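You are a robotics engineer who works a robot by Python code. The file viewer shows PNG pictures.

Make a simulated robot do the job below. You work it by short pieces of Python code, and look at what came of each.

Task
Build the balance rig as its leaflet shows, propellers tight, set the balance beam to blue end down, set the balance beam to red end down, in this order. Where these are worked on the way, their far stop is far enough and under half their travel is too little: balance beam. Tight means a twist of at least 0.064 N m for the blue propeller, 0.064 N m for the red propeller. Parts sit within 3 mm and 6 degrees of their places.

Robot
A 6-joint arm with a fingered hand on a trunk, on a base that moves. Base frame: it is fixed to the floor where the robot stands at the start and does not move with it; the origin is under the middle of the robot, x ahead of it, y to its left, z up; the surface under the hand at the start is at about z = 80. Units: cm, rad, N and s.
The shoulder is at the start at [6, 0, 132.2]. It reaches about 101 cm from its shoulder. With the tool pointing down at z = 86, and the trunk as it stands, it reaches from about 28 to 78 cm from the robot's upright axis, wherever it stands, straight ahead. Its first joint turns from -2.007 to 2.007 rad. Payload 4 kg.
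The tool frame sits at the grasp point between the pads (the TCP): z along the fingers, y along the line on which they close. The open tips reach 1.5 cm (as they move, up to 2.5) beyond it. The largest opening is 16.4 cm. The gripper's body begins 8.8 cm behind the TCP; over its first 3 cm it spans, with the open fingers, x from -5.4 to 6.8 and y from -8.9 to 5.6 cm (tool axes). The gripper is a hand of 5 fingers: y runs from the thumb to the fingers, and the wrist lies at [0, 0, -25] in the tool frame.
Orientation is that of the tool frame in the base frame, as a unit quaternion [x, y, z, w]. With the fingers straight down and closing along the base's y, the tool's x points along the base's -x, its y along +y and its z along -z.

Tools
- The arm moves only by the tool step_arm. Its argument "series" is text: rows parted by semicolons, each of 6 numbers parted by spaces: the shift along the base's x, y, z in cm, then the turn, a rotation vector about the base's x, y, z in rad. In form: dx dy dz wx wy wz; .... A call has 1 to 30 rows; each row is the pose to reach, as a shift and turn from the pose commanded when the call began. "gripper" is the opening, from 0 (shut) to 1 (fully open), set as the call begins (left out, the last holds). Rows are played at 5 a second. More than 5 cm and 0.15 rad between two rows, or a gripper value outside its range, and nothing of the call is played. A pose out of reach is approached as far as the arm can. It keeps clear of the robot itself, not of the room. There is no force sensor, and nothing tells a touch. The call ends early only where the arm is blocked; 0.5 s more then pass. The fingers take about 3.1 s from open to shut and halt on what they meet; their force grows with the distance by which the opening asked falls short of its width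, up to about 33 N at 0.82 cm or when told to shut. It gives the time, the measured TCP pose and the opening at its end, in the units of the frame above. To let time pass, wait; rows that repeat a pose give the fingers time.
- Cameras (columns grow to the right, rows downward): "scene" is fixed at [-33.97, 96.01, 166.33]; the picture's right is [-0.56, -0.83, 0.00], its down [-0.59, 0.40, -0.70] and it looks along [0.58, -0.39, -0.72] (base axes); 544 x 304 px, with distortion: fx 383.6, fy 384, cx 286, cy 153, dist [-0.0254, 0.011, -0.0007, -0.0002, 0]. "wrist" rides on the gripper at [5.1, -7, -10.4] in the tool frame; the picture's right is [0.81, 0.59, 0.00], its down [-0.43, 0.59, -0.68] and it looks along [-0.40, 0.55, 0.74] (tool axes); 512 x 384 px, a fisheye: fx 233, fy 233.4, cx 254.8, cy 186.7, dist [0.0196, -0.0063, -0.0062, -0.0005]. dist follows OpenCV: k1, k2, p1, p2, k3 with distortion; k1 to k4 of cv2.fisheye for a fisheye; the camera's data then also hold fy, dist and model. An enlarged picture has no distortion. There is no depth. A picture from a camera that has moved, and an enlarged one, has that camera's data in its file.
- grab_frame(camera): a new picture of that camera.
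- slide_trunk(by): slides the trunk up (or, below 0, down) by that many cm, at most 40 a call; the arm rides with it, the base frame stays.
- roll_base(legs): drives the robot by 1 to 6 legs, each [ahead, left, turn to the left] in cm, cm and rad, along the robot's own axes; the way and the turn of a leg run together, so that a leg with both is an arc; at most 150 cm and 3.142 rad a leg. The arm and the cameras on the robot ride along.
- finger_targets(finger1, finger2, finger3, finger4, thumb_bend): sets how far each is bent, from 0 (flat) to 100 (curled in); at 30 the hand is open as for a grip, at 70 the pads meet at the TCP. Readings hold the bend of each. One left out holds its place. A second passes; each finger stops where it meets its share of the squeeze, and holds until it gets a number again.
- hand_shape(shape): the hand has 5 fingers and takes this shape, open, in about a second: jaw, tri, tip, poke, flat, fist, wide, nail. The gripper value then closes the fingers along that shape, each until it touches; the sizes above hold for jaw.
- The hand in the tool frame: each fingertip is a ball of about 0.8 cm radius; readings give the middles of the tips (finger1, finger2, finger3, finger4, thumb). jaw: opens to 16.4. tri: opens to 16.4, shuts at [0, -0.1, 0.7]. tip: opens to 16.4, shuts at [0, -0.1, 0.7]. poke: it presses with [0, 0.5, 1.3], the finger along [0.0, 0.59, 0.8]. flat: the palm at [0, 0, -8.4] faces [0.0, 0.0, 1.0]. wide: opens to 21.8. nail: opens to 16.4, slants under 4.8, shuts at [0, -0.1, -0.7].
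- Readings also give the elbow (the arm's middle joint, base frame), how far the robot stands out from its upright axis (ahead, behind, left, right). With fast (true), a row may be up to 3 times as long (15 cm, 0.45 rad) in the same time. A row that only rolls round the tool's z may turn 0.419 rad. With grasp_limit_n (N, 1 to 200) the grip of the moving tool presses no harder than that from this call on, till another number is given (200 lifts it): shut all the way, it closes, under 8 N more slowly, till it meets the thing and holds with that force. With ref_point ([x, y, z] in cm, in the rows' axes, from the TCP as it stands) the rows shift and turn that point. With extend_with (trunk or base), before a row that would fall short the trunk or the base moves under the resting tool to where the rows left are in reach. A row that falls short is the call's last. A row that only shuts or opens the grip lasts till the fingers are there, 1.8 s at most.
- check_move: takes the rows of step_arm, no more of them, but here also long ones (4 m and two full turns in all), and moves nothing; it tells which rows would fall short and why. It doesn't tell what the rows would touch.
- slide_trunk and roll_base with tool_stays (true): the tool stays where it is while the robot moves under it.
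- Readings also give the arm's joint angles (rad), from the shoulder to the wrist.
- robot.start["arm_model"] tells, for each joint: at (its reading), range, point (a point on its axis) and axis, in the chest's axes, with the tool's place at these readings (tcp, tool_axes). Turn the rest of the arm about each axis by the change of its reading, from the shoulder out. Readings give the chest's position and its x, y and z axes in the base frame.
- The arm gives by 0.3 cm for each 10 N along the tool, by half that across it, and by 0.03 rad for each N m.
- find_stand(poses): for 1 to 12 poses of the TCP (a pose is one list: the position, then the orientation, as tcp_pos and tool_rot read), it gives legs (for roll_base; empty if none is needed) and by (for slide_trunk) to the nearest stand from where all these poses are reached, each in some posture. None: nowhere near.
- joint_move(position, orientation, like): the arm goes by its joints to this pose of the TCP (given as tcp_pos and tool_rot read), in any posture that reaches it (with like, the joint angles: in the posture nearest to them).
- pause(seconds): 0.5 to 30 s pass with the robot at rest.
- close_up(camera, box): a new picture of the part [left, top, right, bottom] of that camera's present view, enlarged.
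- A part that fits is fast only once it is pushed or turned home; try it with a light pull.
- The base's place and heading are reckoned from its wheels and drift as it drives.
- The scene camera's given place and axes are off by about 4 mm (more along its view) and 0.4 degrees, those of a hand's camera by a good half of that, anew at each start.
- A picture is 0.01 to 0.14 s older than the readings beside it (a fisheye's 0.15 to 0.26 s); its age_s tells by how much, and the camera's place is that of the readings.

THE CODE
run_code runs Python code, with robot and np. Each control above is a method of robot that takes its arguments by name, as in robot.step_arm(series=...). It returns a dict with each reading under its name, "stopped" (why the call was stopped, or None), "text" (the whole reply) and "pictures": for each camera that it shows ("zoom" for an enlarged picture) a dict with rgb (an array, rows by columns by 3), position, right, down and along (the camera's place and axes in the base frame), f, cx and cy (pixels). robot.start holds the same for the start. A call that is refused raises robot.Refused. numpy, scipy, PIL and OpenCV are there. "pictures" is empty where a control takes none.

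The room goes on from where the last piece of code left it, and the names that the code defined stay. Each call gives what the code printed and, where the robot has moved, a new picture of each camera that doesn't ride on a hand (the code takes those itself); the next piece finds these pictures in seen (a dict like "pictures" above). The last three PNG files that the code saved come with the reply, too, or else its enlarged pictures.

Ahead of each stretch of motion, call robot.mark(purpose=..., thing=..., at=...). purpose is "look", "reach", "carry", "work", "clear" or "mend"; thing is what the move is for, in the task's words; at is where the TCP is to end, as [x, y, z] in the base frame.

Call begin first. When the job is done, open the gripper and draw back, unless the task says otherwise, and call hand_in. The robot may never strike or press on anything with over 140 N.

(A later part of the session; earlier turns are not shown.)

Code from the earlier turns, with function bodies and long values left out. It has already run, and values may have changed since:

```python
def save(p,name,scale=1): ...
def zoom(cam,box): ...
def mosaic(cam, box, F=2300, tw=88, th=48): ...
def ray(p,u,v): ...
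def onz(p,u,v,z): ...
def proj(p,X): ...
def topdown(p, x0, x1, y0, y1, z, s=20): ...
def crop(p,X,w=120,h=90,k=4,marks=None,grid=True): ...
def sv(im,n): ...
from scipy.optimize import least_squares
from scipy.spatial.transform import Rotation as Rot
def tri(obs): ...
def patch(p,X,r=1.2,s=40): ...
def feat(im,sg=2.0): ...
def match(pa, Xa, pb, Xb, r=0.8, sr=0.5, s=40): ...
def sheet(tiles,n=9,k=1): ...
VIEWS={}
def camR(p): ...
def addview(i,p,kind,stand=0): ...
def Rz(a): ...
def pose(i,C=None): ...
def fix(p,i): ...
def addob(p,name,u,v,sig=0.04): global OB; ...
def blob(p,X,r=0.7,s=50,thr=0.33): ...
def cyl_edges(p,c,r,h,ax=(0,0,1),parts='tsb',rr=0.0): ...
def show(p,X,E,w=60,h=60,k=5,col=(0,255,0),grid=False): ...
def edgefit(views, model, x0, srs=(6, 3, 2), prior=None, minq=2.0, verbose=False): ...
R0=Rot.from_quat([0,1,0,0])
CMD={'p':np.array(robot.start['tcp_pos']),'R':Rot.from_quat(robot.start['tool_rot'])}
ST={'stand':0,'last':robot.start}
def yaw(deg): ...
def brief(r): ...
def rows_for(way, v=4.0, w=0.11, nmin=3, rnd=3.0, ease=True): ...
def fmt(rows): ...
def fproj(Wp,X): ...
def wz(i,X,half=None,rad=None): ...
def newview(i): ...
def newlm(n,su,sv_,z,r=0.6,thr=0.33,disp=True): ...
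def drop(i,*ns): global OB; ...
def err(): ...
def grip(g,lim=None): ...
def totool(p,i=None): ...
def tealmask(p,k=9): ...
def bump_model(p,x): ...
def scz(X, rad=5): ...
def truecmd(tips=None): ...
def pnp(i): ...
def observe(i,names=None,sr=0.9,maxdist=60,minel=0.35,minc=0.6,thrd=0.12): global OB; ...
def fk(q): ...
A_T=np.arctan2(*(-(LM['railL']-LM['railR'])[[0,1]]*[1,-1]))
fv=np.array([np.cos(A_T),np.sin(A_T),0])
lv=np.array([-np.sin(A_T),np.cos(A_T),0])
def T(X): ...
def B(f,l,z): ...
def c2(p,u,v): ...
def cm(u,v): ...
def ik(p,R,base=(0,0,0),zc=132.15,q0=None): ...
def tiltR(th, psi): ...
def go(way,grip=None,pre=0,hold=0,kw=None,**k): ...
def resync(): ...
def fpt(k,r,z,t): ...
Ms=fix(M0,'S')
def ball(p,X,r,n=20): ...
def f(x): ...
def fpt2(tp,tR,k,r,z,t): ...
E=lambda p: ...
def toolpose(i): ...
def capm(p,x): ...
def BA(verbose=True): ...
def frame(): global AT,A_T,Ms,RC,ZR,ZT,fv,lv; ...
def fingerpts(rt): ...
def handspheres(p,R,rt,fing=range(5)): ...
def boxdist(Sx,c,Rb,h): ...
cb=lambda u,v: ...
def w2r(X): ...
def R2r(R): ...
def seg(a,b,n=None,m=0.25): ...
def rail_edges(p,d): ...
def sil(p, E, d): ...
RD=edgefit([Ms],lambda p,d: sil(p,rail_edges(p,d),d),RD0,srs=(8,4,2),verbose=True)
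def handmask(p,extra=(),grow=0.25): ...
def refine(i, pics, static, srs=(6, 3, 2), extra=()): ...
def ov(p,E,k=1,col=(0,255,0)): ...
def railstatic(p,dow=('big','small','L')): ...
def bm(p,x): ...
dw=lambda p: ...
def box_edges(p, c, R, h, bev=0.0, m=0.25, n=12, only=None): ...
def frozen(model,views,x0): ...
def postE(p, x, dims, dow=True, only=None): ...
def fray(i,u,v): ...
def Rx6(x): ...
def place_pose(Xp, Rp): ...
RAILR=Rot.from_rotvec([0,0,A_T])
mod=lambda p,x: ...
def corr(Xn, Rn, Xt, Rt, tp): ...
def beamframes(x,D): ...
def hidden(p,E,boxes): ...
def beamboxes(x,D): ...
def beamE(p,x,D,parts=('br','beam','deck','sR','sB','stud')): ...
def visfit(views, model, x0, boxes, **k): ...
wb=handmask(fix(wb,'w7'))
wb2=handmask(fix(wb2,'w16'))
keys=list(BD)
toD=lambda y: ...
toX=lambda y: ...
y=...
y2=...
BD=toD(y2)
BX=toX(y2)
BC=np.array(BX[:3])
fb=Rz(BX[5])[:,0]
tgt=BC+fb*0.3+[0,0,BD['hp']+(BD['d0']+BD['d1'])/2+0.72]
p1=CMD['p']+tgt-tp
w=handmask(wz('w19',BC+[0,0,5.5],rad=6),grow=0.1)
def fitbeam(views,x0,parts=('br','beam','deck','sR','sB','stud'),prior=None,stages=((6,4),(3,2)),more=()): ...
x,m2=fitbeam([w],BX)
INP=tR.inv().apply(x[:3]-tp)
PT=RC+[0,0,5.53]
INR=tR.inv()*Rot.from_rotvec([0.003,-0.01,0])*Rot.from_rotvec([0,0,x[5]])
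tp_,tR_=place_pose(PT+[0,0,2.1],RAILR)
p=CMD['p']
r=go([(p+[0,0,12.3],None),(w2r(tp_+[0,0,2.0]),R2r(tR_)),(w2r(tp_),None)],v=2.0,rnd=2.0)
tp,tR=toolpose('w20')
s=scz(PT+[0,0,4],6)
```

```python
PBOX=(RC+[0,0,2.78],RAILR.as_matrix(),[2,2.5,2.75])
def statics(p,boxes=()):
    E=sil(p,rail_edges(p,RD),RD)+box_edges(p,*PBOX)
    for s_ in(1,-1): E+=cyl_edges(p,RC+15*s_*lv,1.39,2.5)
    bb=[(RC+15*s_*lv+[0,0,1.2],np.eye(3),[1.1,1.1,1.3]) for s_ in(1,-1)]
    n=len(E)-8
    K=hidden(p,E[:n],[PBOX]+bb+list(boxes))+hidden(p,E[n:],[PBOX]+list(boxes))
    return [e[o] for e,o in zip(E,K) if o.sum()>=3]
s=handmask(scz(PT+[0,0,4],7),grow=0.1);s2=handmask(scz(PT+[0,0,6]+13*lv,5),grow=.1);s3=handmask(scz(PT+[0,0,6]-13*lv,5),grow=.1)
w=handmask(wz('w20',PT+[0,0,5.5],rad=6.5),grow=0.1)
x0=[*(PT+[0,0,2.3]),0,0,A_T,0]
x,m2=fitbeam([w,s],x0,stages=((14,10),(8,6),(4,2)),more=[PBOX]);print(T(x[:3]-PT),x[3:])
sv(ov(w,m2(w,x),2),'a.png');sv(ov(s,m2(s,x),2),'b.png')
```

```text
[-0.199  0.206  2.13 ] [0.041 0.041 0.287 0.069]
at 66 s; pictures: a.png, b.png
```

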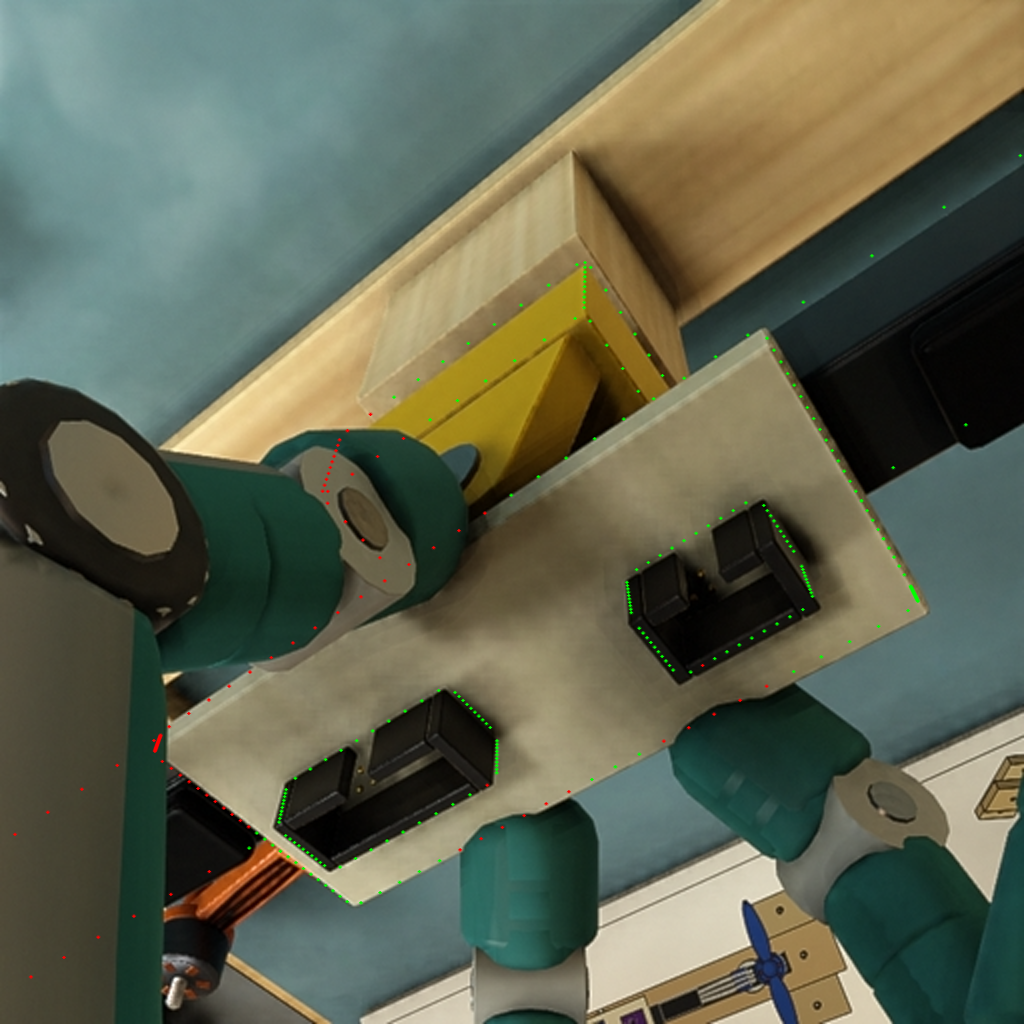

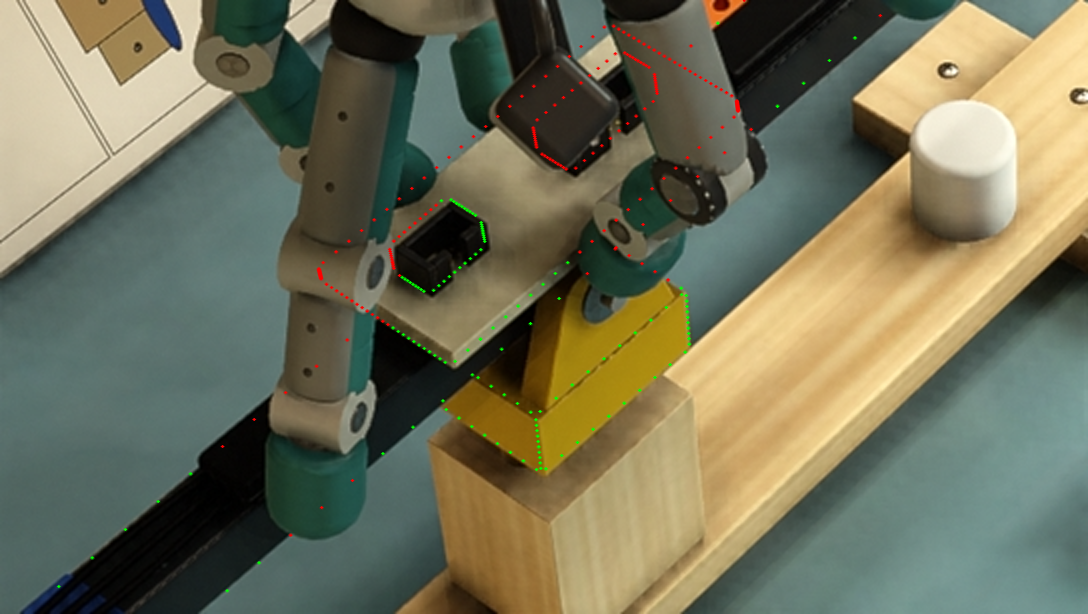

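```python
bxs=list(beamboxes(x,BD).values())
pics=[fix(zoom('wrist',b),'w20') for b in ([200,40,320,130],[330,0,440,70])]
sv(refine('w20',pics,lambda p:statics(p,[(c,R,np.array(h)+.35) for c,R,h in bxs]),srs=(4,3,2)),'c.png')
w=handmask(fix(w,'w20'),grow=0.1);tp,tR=toolpose('w20');print(tp)
def bpt(x,kind,a,b,c):
    Rb,P,Rm=beamframes(x,BD)
    return np.array(x[:3])+Rb@[a,b,c] if kind=='b' else P+Rm@[a,b,c]
def clickfit(cl,x0,pt):
    f=lambda x:np.concatenate([(proj(p,pt(x,*q))-[(u-.5)/2,(v-.5)/2])*((pt(x,*q)-p['position'])@p['along'])/p['f'] for p,q,u,v in cl])
    s_=least_squares(f,x0);print('click res',np.abs(s_.fun).max().round(2));return s_.x
d1=BD['d1']
cl=[(w,('b',-2,2.5,0),587,266),(w,('b',-2,2.5,1.94),585,322),(w,('m',-2,4.68,d1),768,337),(w,('m',2,4.68,d1),928,611),(w,('m',2,-4.68,d1),355,905),(w,('m',-2,-4.68,d1),168,738),(s,('b',-2,2.5,0),543,468),(s,('b',-2,2.5,1.94),541,412),(s,('b',-2,-2.5,0),689,345),(s,('b',-2,-2.5,1.94),685,292),(s,('m',-2,4.68,d1),453,352)]
xc=clickfit(cl,x0,bpt);print(T(xc[:3]-PT),xc[3:])
x,m2=fitbeam([w,s,s2,s3],xc,stages=((4,3),(3,2)),more=[PBOX]);print(T(x[:3]-PT),T([x[3],x[4],0]),x[5]-A_T,x[6])
sv(ov(w,m2(w,x),2),'a.png');sv(ov(s,m2(s,x),2),'b.png')
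```

```text
fit [-0.068 -0.043 -0.024  0.004 -0.003 -0.001] rms 0.48
[24.211 69.641 97.233]
click res 0.16
[-0.049  0.113  2.055] [0.02  0.005 0.294 0.013]
[-0.135  0.105  1.953] [0.009 0.005 0.   ] 0.0038781253604415755 -0.007676195950178957
at 66 s; pictures: c.png, a.png, b.png
```

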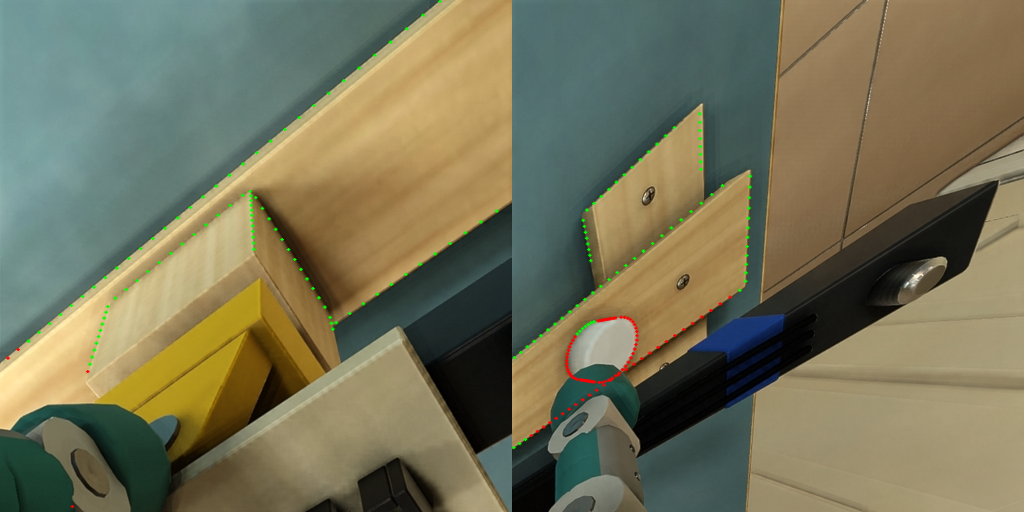

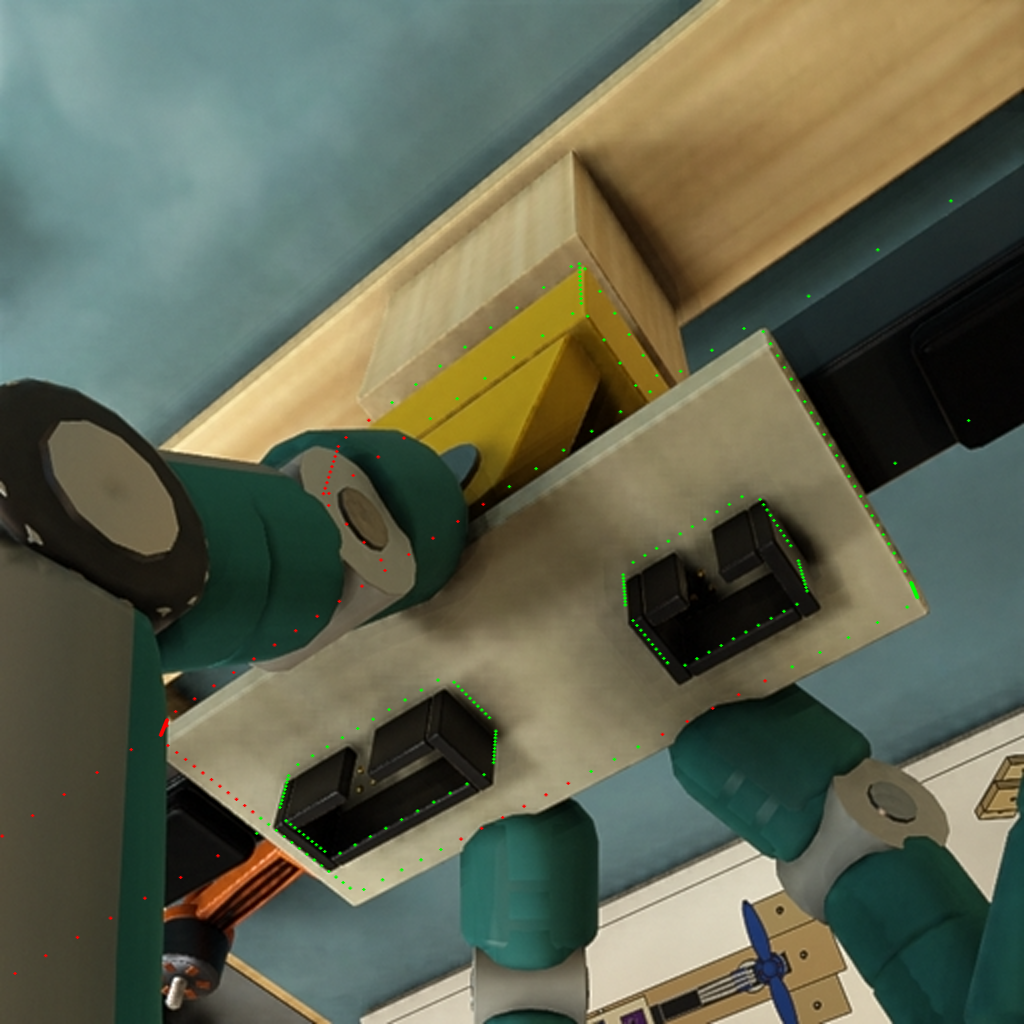

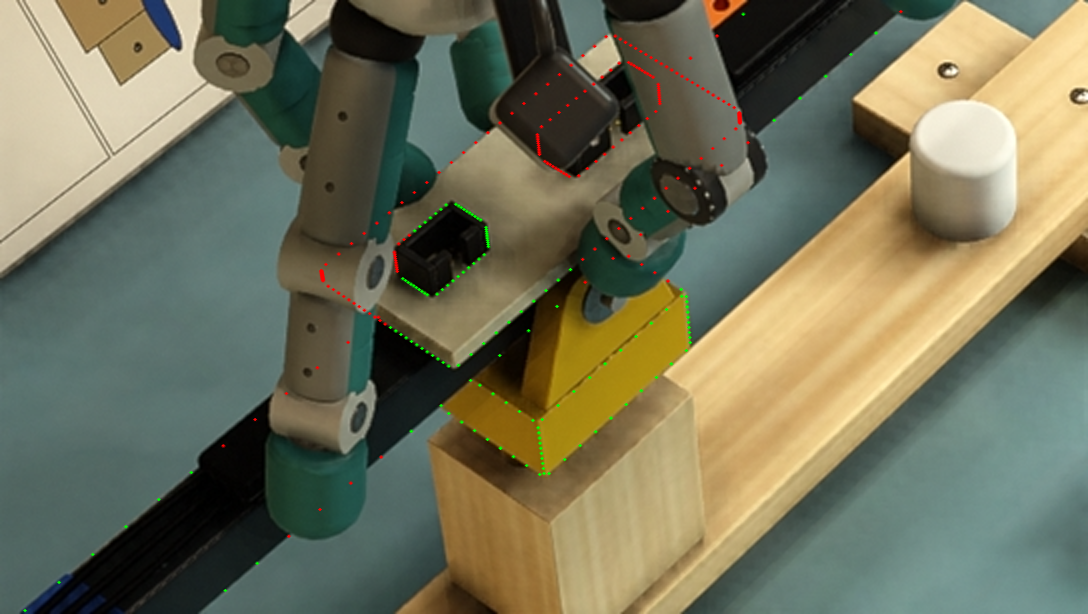

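```python
r=robot.pause(seconds=0.5);brief(r)
newview('w21');ST['wv']='w21';im=observe('w21')
pics=[fix(zoom('wrist',b),'w21') for b in ([200,40,320,130],[330,0,440,70])]
im=refine('w21',pics,lambda p:statics(p,[(c,R,np.array(h)+.35) for c,R,h in bxs]),srs=(4,3,2))
tp,tR=toolpose('w21');print(tp)
s=handmask(scz(PT+[0,0,4],7),grow=0.1);s2=handmask(scz(PT+[0,0,6]+13*lv,5),grow=.1);s3=handmask(scz(PT+[0,0,6]-13*lv,5),grow=.1)
w=handmask(wz('w21',PT+[0,0,5.5],rad=6.5),grow=0.1)
x,m2=fitbeam([w,s,s2,s3],x,stages=((5,4),(3,2)),more=[PBOX]);print(T(x[:3]-PT),T([x[3],x[4],0]),x[5]-A_T,x[6])
sv(ov(w,m2(w,x),2),'a.png');sv(ov(s,m2(s,x),2),'b.png')
```

```text
t 66.2 tcp [24.28, 69.44, 97.11] err [0.101 0.089 0.179] [ 2.666 -9.725  1.864] open 4.18 stopped None
  q [-1.278, 0.782, 0.0, 1.796, -0.002, 0.56, 0.99] bend [27.0, 62.0, 61.0, 17.0, 59.0] chest [3.03, 19.11, 132.19]
pnp w21 [-0.036  0.031 -0.024] [3.629 2.279 0.998] {'railL': 0.0, 'jsF': 0.01, 'jsL': 0.0}
fit [-0.011 -0.045  0.019  0.003 -0.    -0.001] rms 0.43
[24.098 69.625 97.063]
[-0.049  0.053  2.159] [-0.008 -0.023  0.   ] 0.005984199902267617 -0.02127294560201216
at 66 s; pictures: scene, a.png, b.png
```

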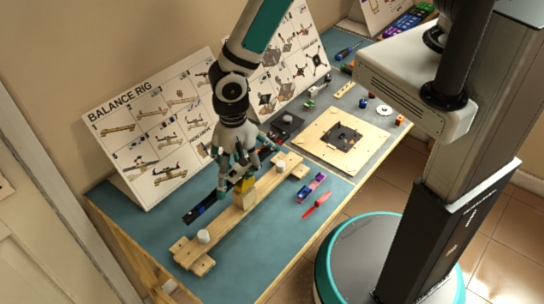

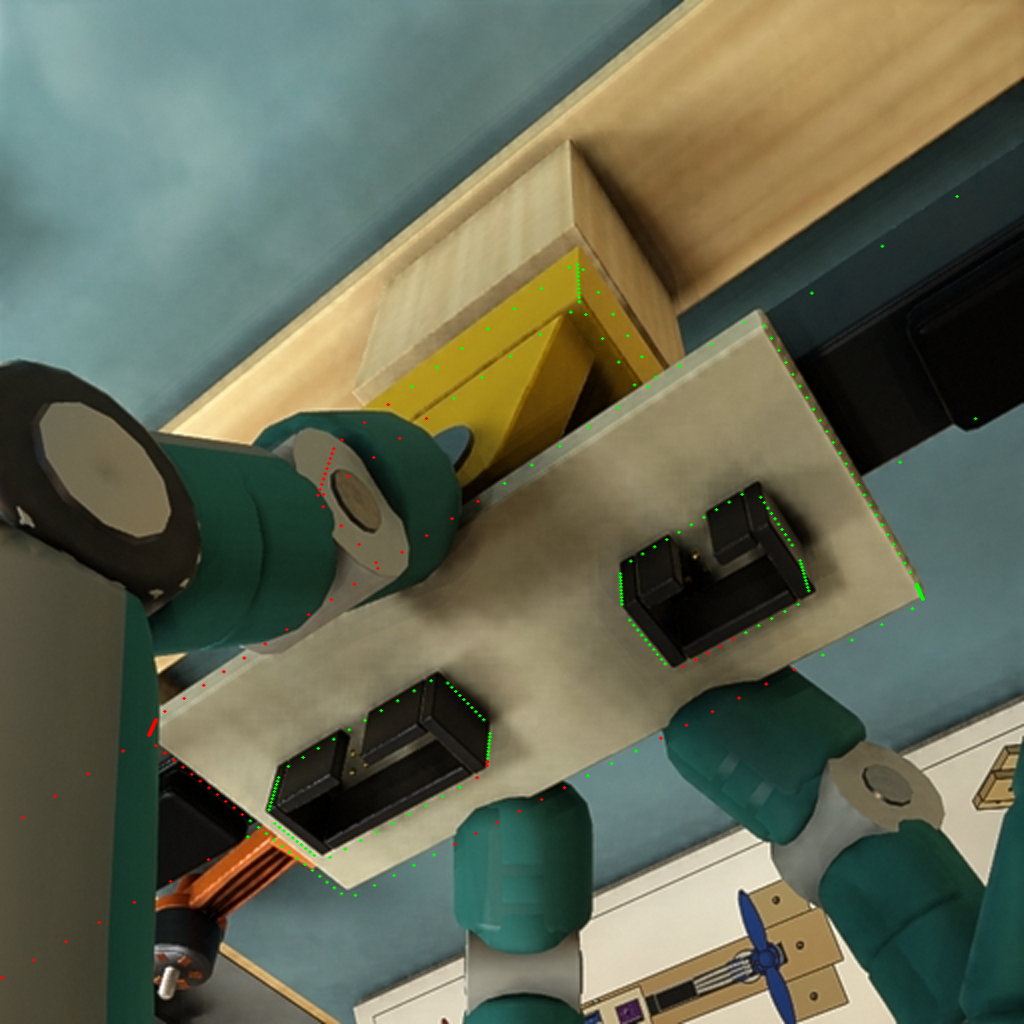

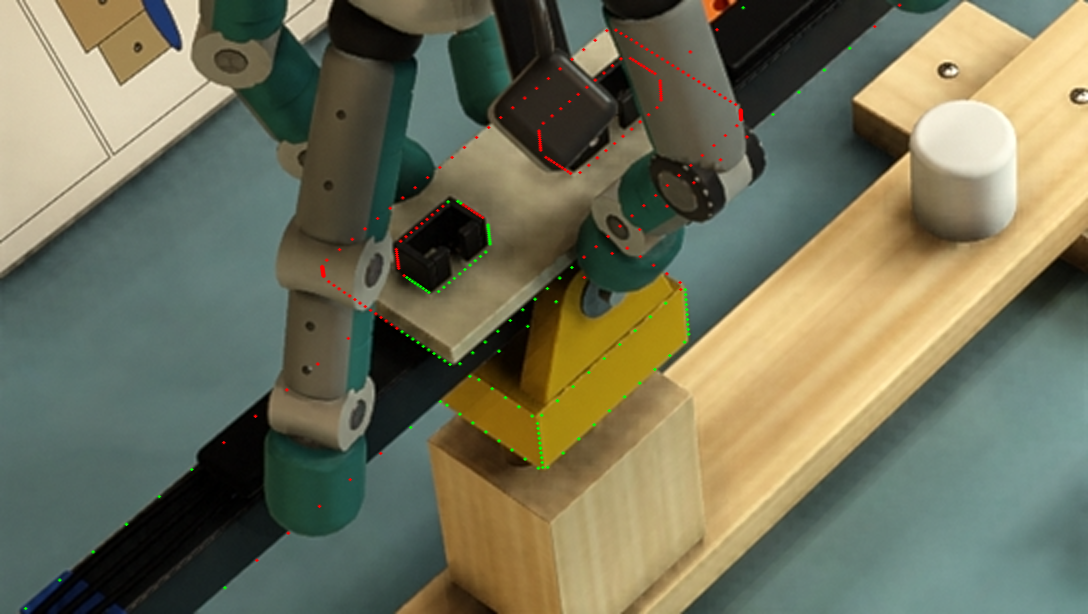

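```python
def measure_beam(i,x):
    newview(i);ST['wv']=i;im=observe(i,['railL','jsF','jsL','footLF','footRF','railR','jsB'])
    bxs=list(beamboxes(x,BD).values())
    pics=[fix(zoom('wrist',b),i) for b in ([200,40,320,130],[330,0,440,70])]
    im=refine(i,pics,lambda p:statics(p,[(c,R,np.array(h)+.35) for c,R,h in bxs]),srs=(4,3,2))
    tp,tR=toolpose(i);print('tool',tp,(tR*CMD['R'].inv()).as_rotvec())
    s=handmask(scz(x[:3]+[0,0,2],7),grow=0.1);s2=handmask(scz(x[:3]+[0,0,4]+13*lv,5),grow=.1);s3=handmask(scz(x[:3]+[0,0,4]-13*lv,5),grow=.1)
    w=handmask(wz(i,x[:3]+[0,0,3.5],rad=6.5),grow=0.1)
    xw,m2=fitbeam([w],x,stages=((6,4),(3,2)),more=[PBOX]);print('wrist',T(xw[:3]-PT),T([xw[3],xw[4],0]),xw[5]-A_T,xw[6])
    x,m2=fitbeam([w,s,s2,s3],xw,stages=((4,3),(3,2)),more=[PBOX]);print('both ',T(x[:3]-PT),T([x[3],x[4],0]),x[5]-A_T,x[6])
    sv(ov(w,m2(w,x),2),'a.png');sv(ov(s,m2(s,x),2),'b.png');return x,xw
r=robot.pause(seconds=1.0);brief(r)
x,xw=measure_beam('w22',x)
```

```text
t 67.2 tcp [24.24, 69.47, 97.06] err [0.061 0.119 0.129] [ 2.259 -6.926  1.858] open 4.18 stopped None
  q [-1.279, 0.784, 0.0, 1.796, -0.002, 0.56, 0.991] bend [27.0, 62.0, 61.0, 17.0, 59.0] chest [3.03, 19.11, 132.19]
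pnp w22 [ 0.042  0.003 -0.   ] [-1.    -1.902  2.007] {'railL': 0.0, 'jsF': 0.01, 'jsL': 0.0}
fit [-0.167 -0.028 -0.071  0.004 -0.007 -0.001] rms 0.47
tool [24.107 69.608 97.046] [ 0.004 -0.014  0.001]
wrist [-0.192  0.147  2.052] [ 0.022 -0.003  0.   ] 0.0027182726374586075 0.015443526651353269
both  [-0.07   0.083  2.106] [-0.008 -0.024  0.   ] 0.0049678803935249705 -0.020832719923451894
at 67 s; pictures: scene, a.png, b.png
```

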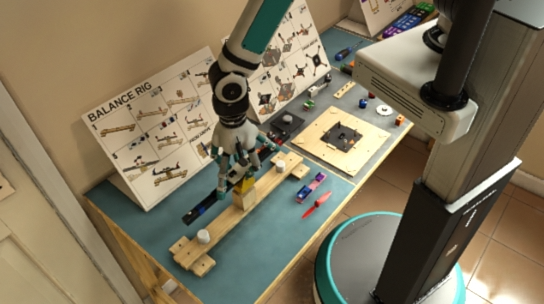

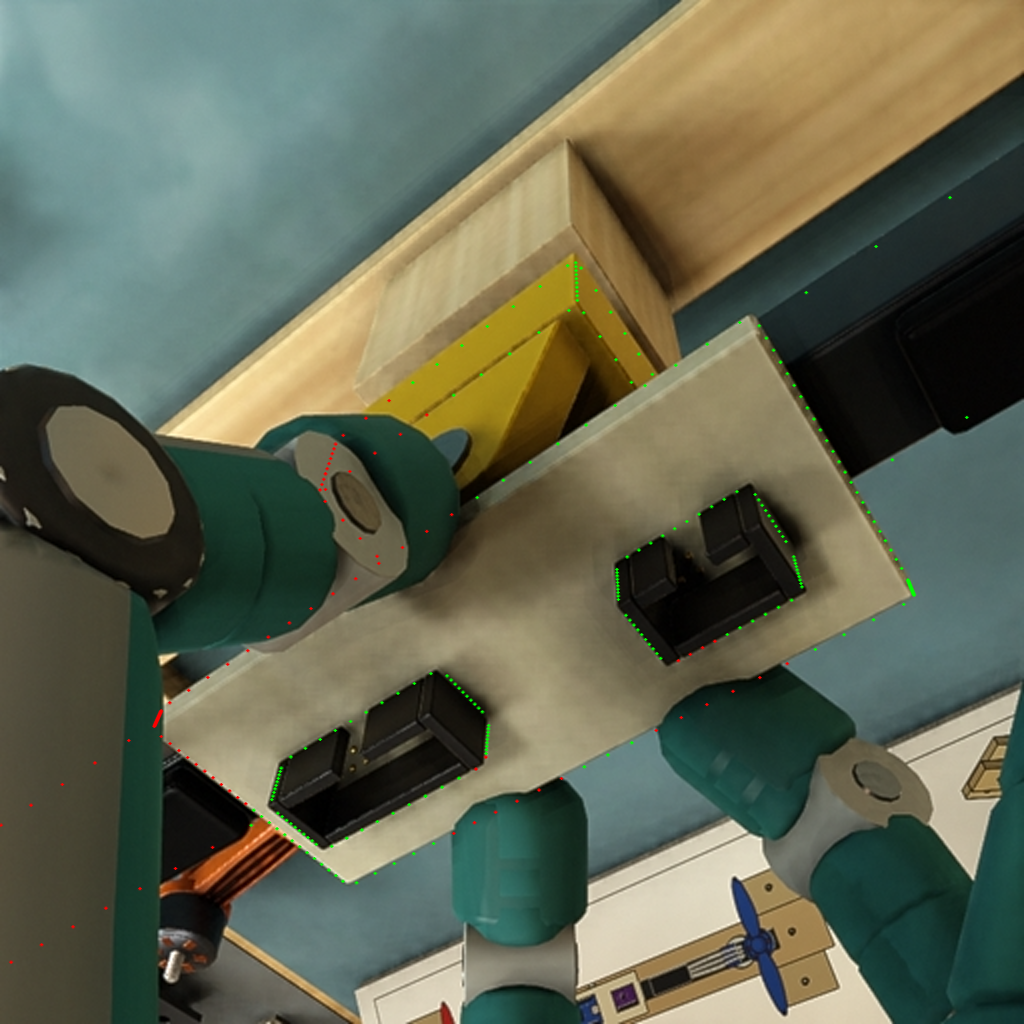

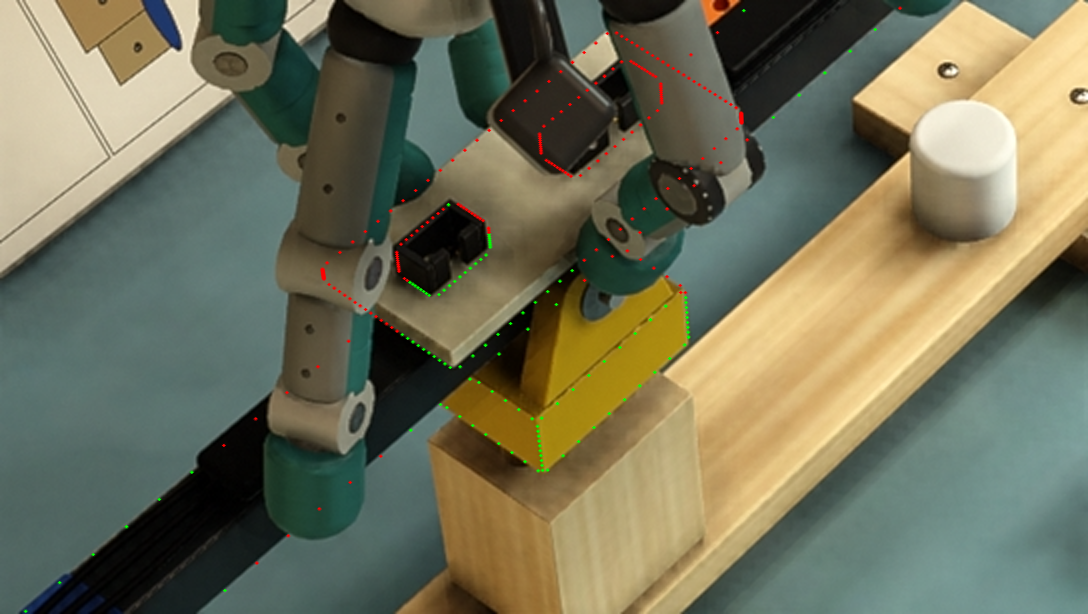

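```python
p=CMD['p']+0.12*fv-0.12*lv
r=go([(p-[0,0,0.4],None),(p-[0,0,1.25],None)],v=0.4,rnd=0,hold=2);print(r['fingertips'])
x0=np.array([*(PT+[0,0,0.85]),0,0,A_T,0])
x,xw=measure_beam('w23',x0)
```

```text
t 68.8 tcp [24.28, 69.39, 95.79] err [-0.048  0.119  0.109] [  4.27  -10.921   1.862] open 4.18 stopped None
  q [-1.279, 0.813, 0.0, 1.789, -0.007, 0.538, 0.995] bend [27.0, 61.0, 61.0, 17.0, 59.0] chest [3.05, 19.11, 132.19]
[[8.92, -2.87, 0.59], [1.55, 1.98, 0.6], [-1.72, 1.98, 0.62], [-10.0, -3.27, 0.03], [0.04, -2.92, 0.57]]
pnp w23 [0.    0.013 0.061] [-2.7   -0.096  1.22 ] {'railL': 0.0, 'jsF': 0.01, 'jsL': 0.0}
fit [-0.006  0.027 -0.073  0.002 -0.001 -0.001] rms 0.37
tool [24.277 69.514 95.695] [ 0.005 -0.01   0.001]
wrist [-0.01  -0.021  0.717] [ 0.014 -0.011  0.   ] -0.0029375084855062794 0.009752631654473525
both  [ 0.031 -0.035  0.694] [ 0.002 -0.015  0.   ] -0.0006765018115309496 0.0004302929358389938
at 69 s; pictures: scene, a.png, b.png
```

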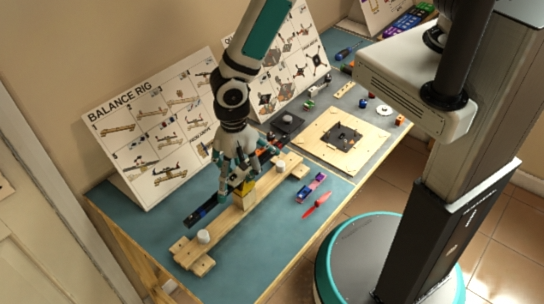

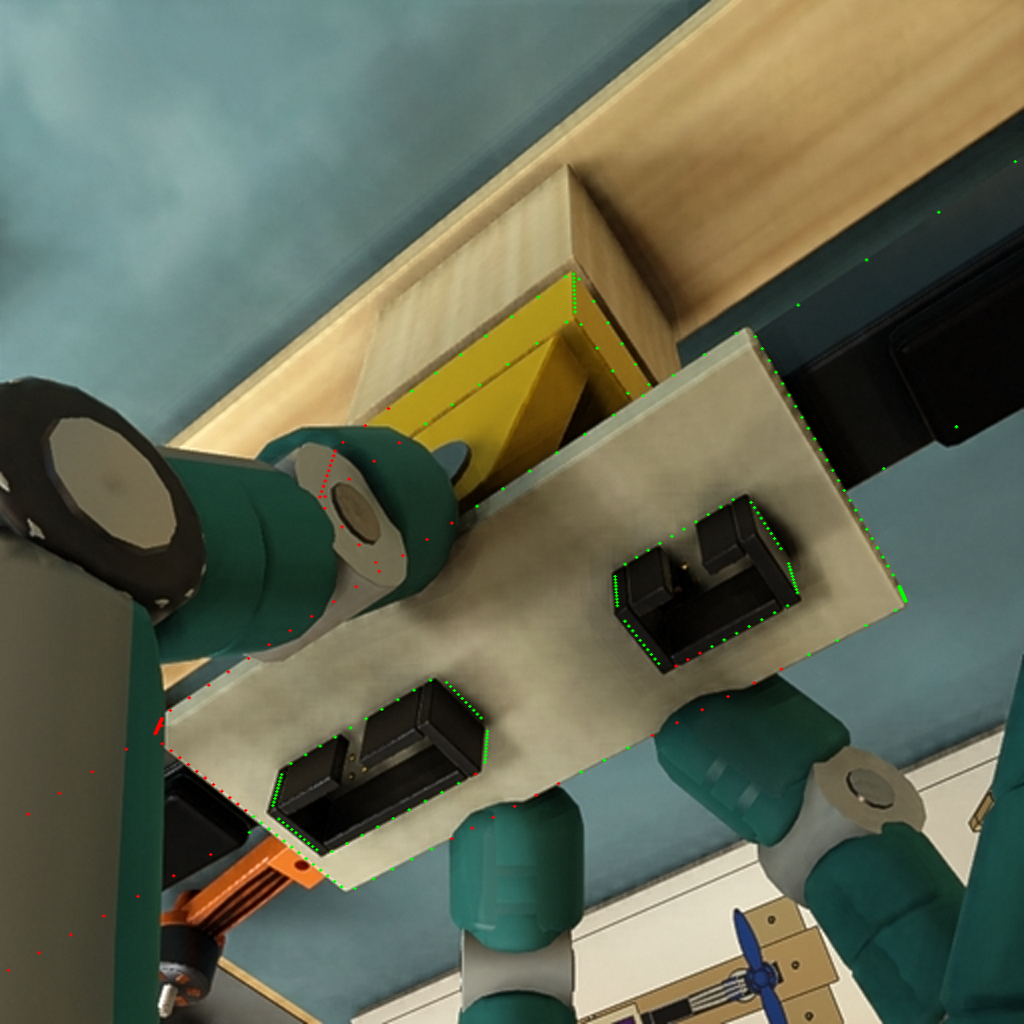

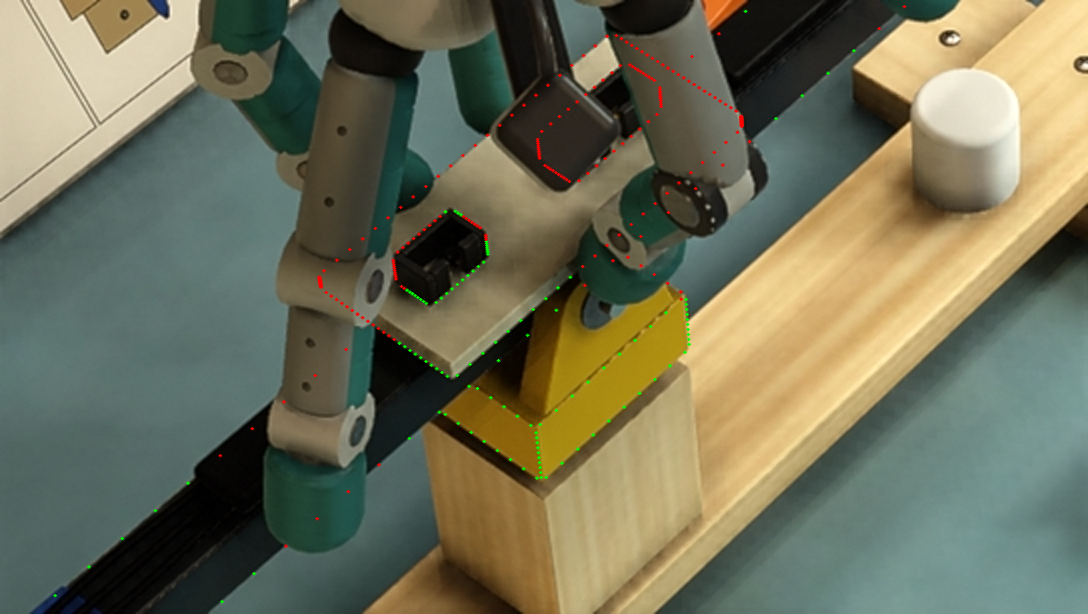

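```python
p=CMD['p']
r=go([(p-[0,0,1.3],None)],v=0.4,rnd=0,hold=2);print(r['fingertips'])
x0=np.array([*(PT+[0,0,0.05]),0,0,A_T,0])
x,xw=measure_beam('w24',x0)
```

```text
t 70.3 tcp [24.3, 69.37, 94.95] err [-0.028  0.099  0.569] [  4.27  -10.921   1.862] open 4.21 stopped None
  q [-1.278, 0.834, 0.0, 1.778, -0.003, 0.525, 0.991] bend [27.0, 61.0, 61.0, 17.0, 59.0] chest [3.2, 19.09, 132.13]
[[8.92, -2.87, 0.59], [1.55, 1.98, 0.6], [-1.68, 2.13, 0.6], [-10.0, -3.27, 0.03], [0.04, -2.92, 0.57]]
pnp w24 [0.019 0.046 0.09 ] [-0.904 -0.45   0.581] {'railL': 0.0, 'jsF': 0.02, 'jsL': 0.0}
fit [ 0.002  0.077 -0.028  0.    -0.    -0.001] rms 0.41
tool [24.342 69.588 94.857] [ 0.005 -0.009  0.001]
wrist [ 0.026 -0.011 -0.005] [0.007 0.002 0.   ] -0.001611111802841625 0.005319542952732683
both  [ 0.046 -0.024 -0.002] [-0.003 -0.002  0.   ] 0.0011116411835455087 -0.006731234774878971
at 70 s; pictures: scene, a.png, b.png
```

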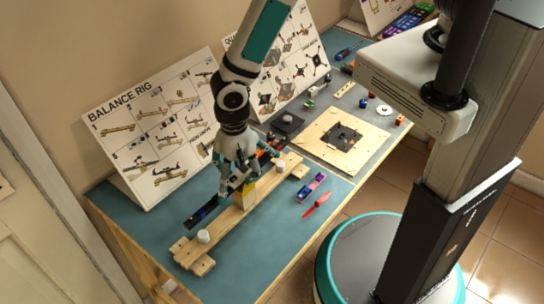

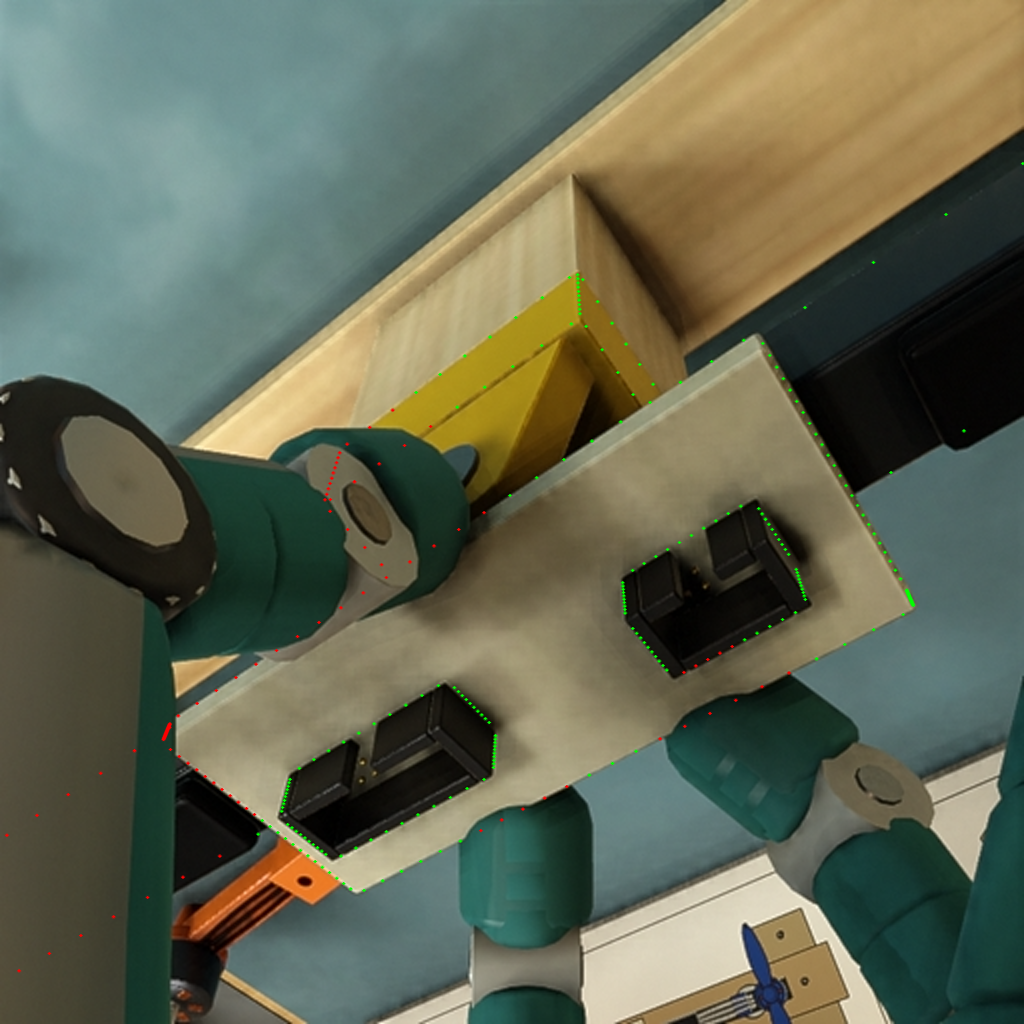

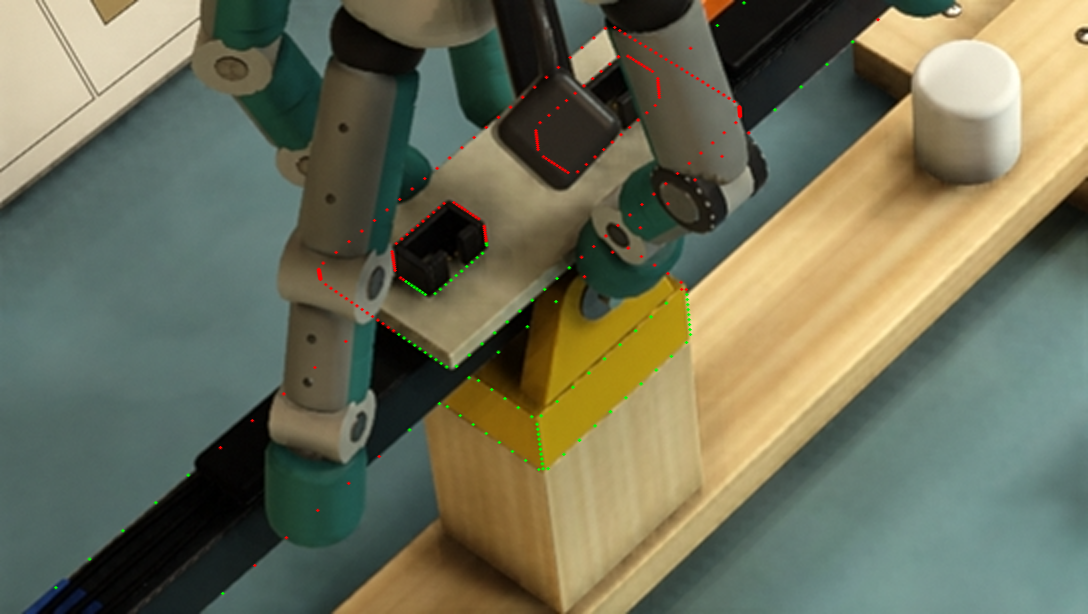

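```python
robot.mark(purpose='work',thing='balance beam',at=[24.3,69.5,95.0])
p=CMD['p']
r=go([(p+[0,0,0.8],None)],v=0.4,rnd=0,hold=1);print(r['fingertips'])
x,xw=measure_beam('w25',x)
```

```text
t 71.2 tcp [24.21, 69.26, 95.11] err [-0.118 -0.011 -0.071] [ 2.657 -9.733 -0.935] open 4.11 stopped None
  q [-1.278, 0.826, 0.0, 1.785, -0.005, 0.527, 0.993] bend [27.0, 61.0, 61.0, 17.0, 59.0] chest [3.09, 19.28, 132.0]
[[8.92, -2.87, 0.59], [1.68, 2.12, 0.62], [-1.8, 2.13, 0.57], [-10.0, -3.27, 0.03], [0.04, -2.92, 0.57]]
pnp w25 [ 0.018  0.007 -0.036] [1.275 0.209 2.302] {'railL': 0.0, 'jsF': 0.01, 'jsL': 0.0}
fit [-0.007  0.065 -0.035  0.001 -0.001 -0.001] rms 0.42
tool [24.335 69.552 94.983] [ 0.003 -0.009  0.001]
wrist [ 0.023 -0.014 -0.001] [0.007 0.002 0.   ] -0.001988358129630441 0.0010265782961197951
both  [ 0.039 -0.029 -0.004] [-0.002 -0.001  0.   ] 0.0007239334322877156 -0.010693665409950193
at 71 s; pictures: scene, a.png, b.png
```

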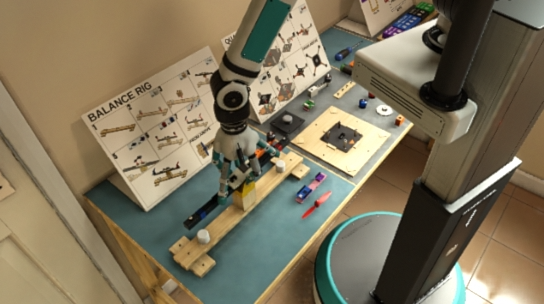

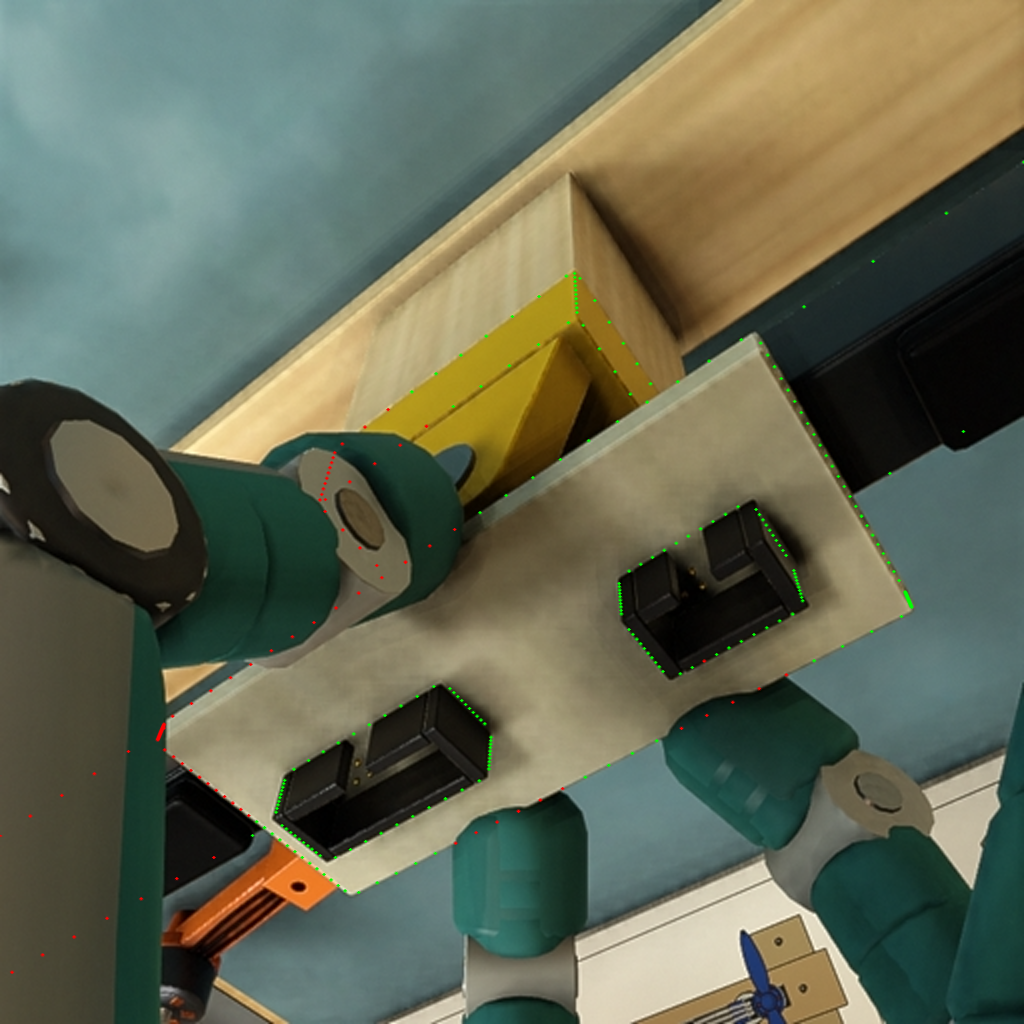

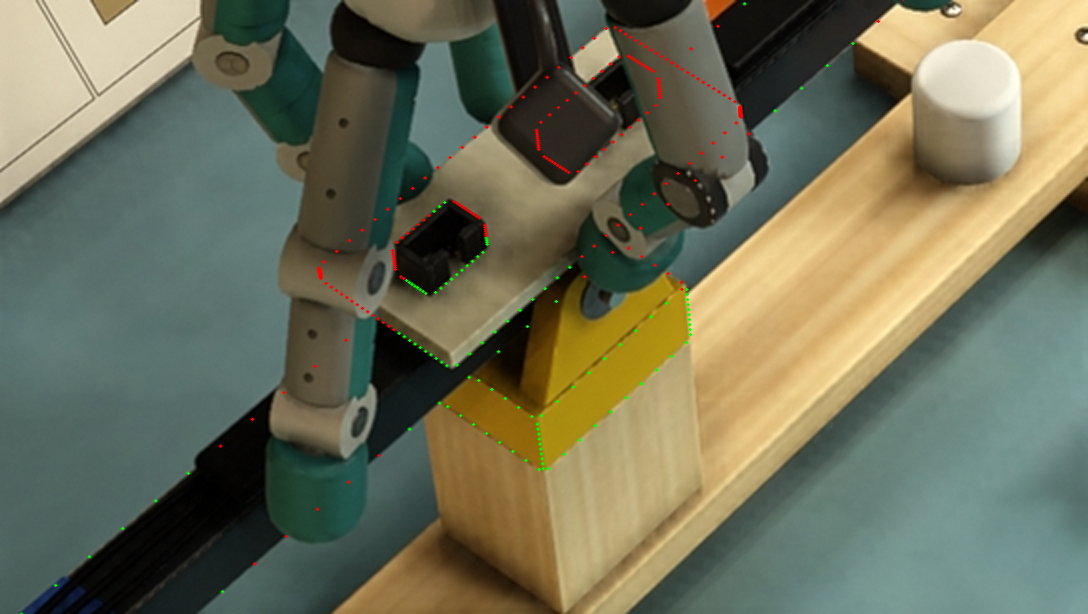

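```python
wpb=wz('w25',B(32.5,38.7,81.5),rad=2.5);wbb=wz('w25',B(32.5,46.5,81.5),rad=3.5)
spb=scz(B(32.5,42.5,81.5),3);
save(wpb,'a.png',2);save(wbb,'b.png',2);sv(crop(spb,B(32.5,42.5,81.5),130,130,4),'c.png')
print(wpb['position'],T(wpb['position']))
```

```text
[ 15.831  72.636 105.757] [ 36.062  65.009 105.757]
at 71 s; pictures: a.png, b.png, c.png
```

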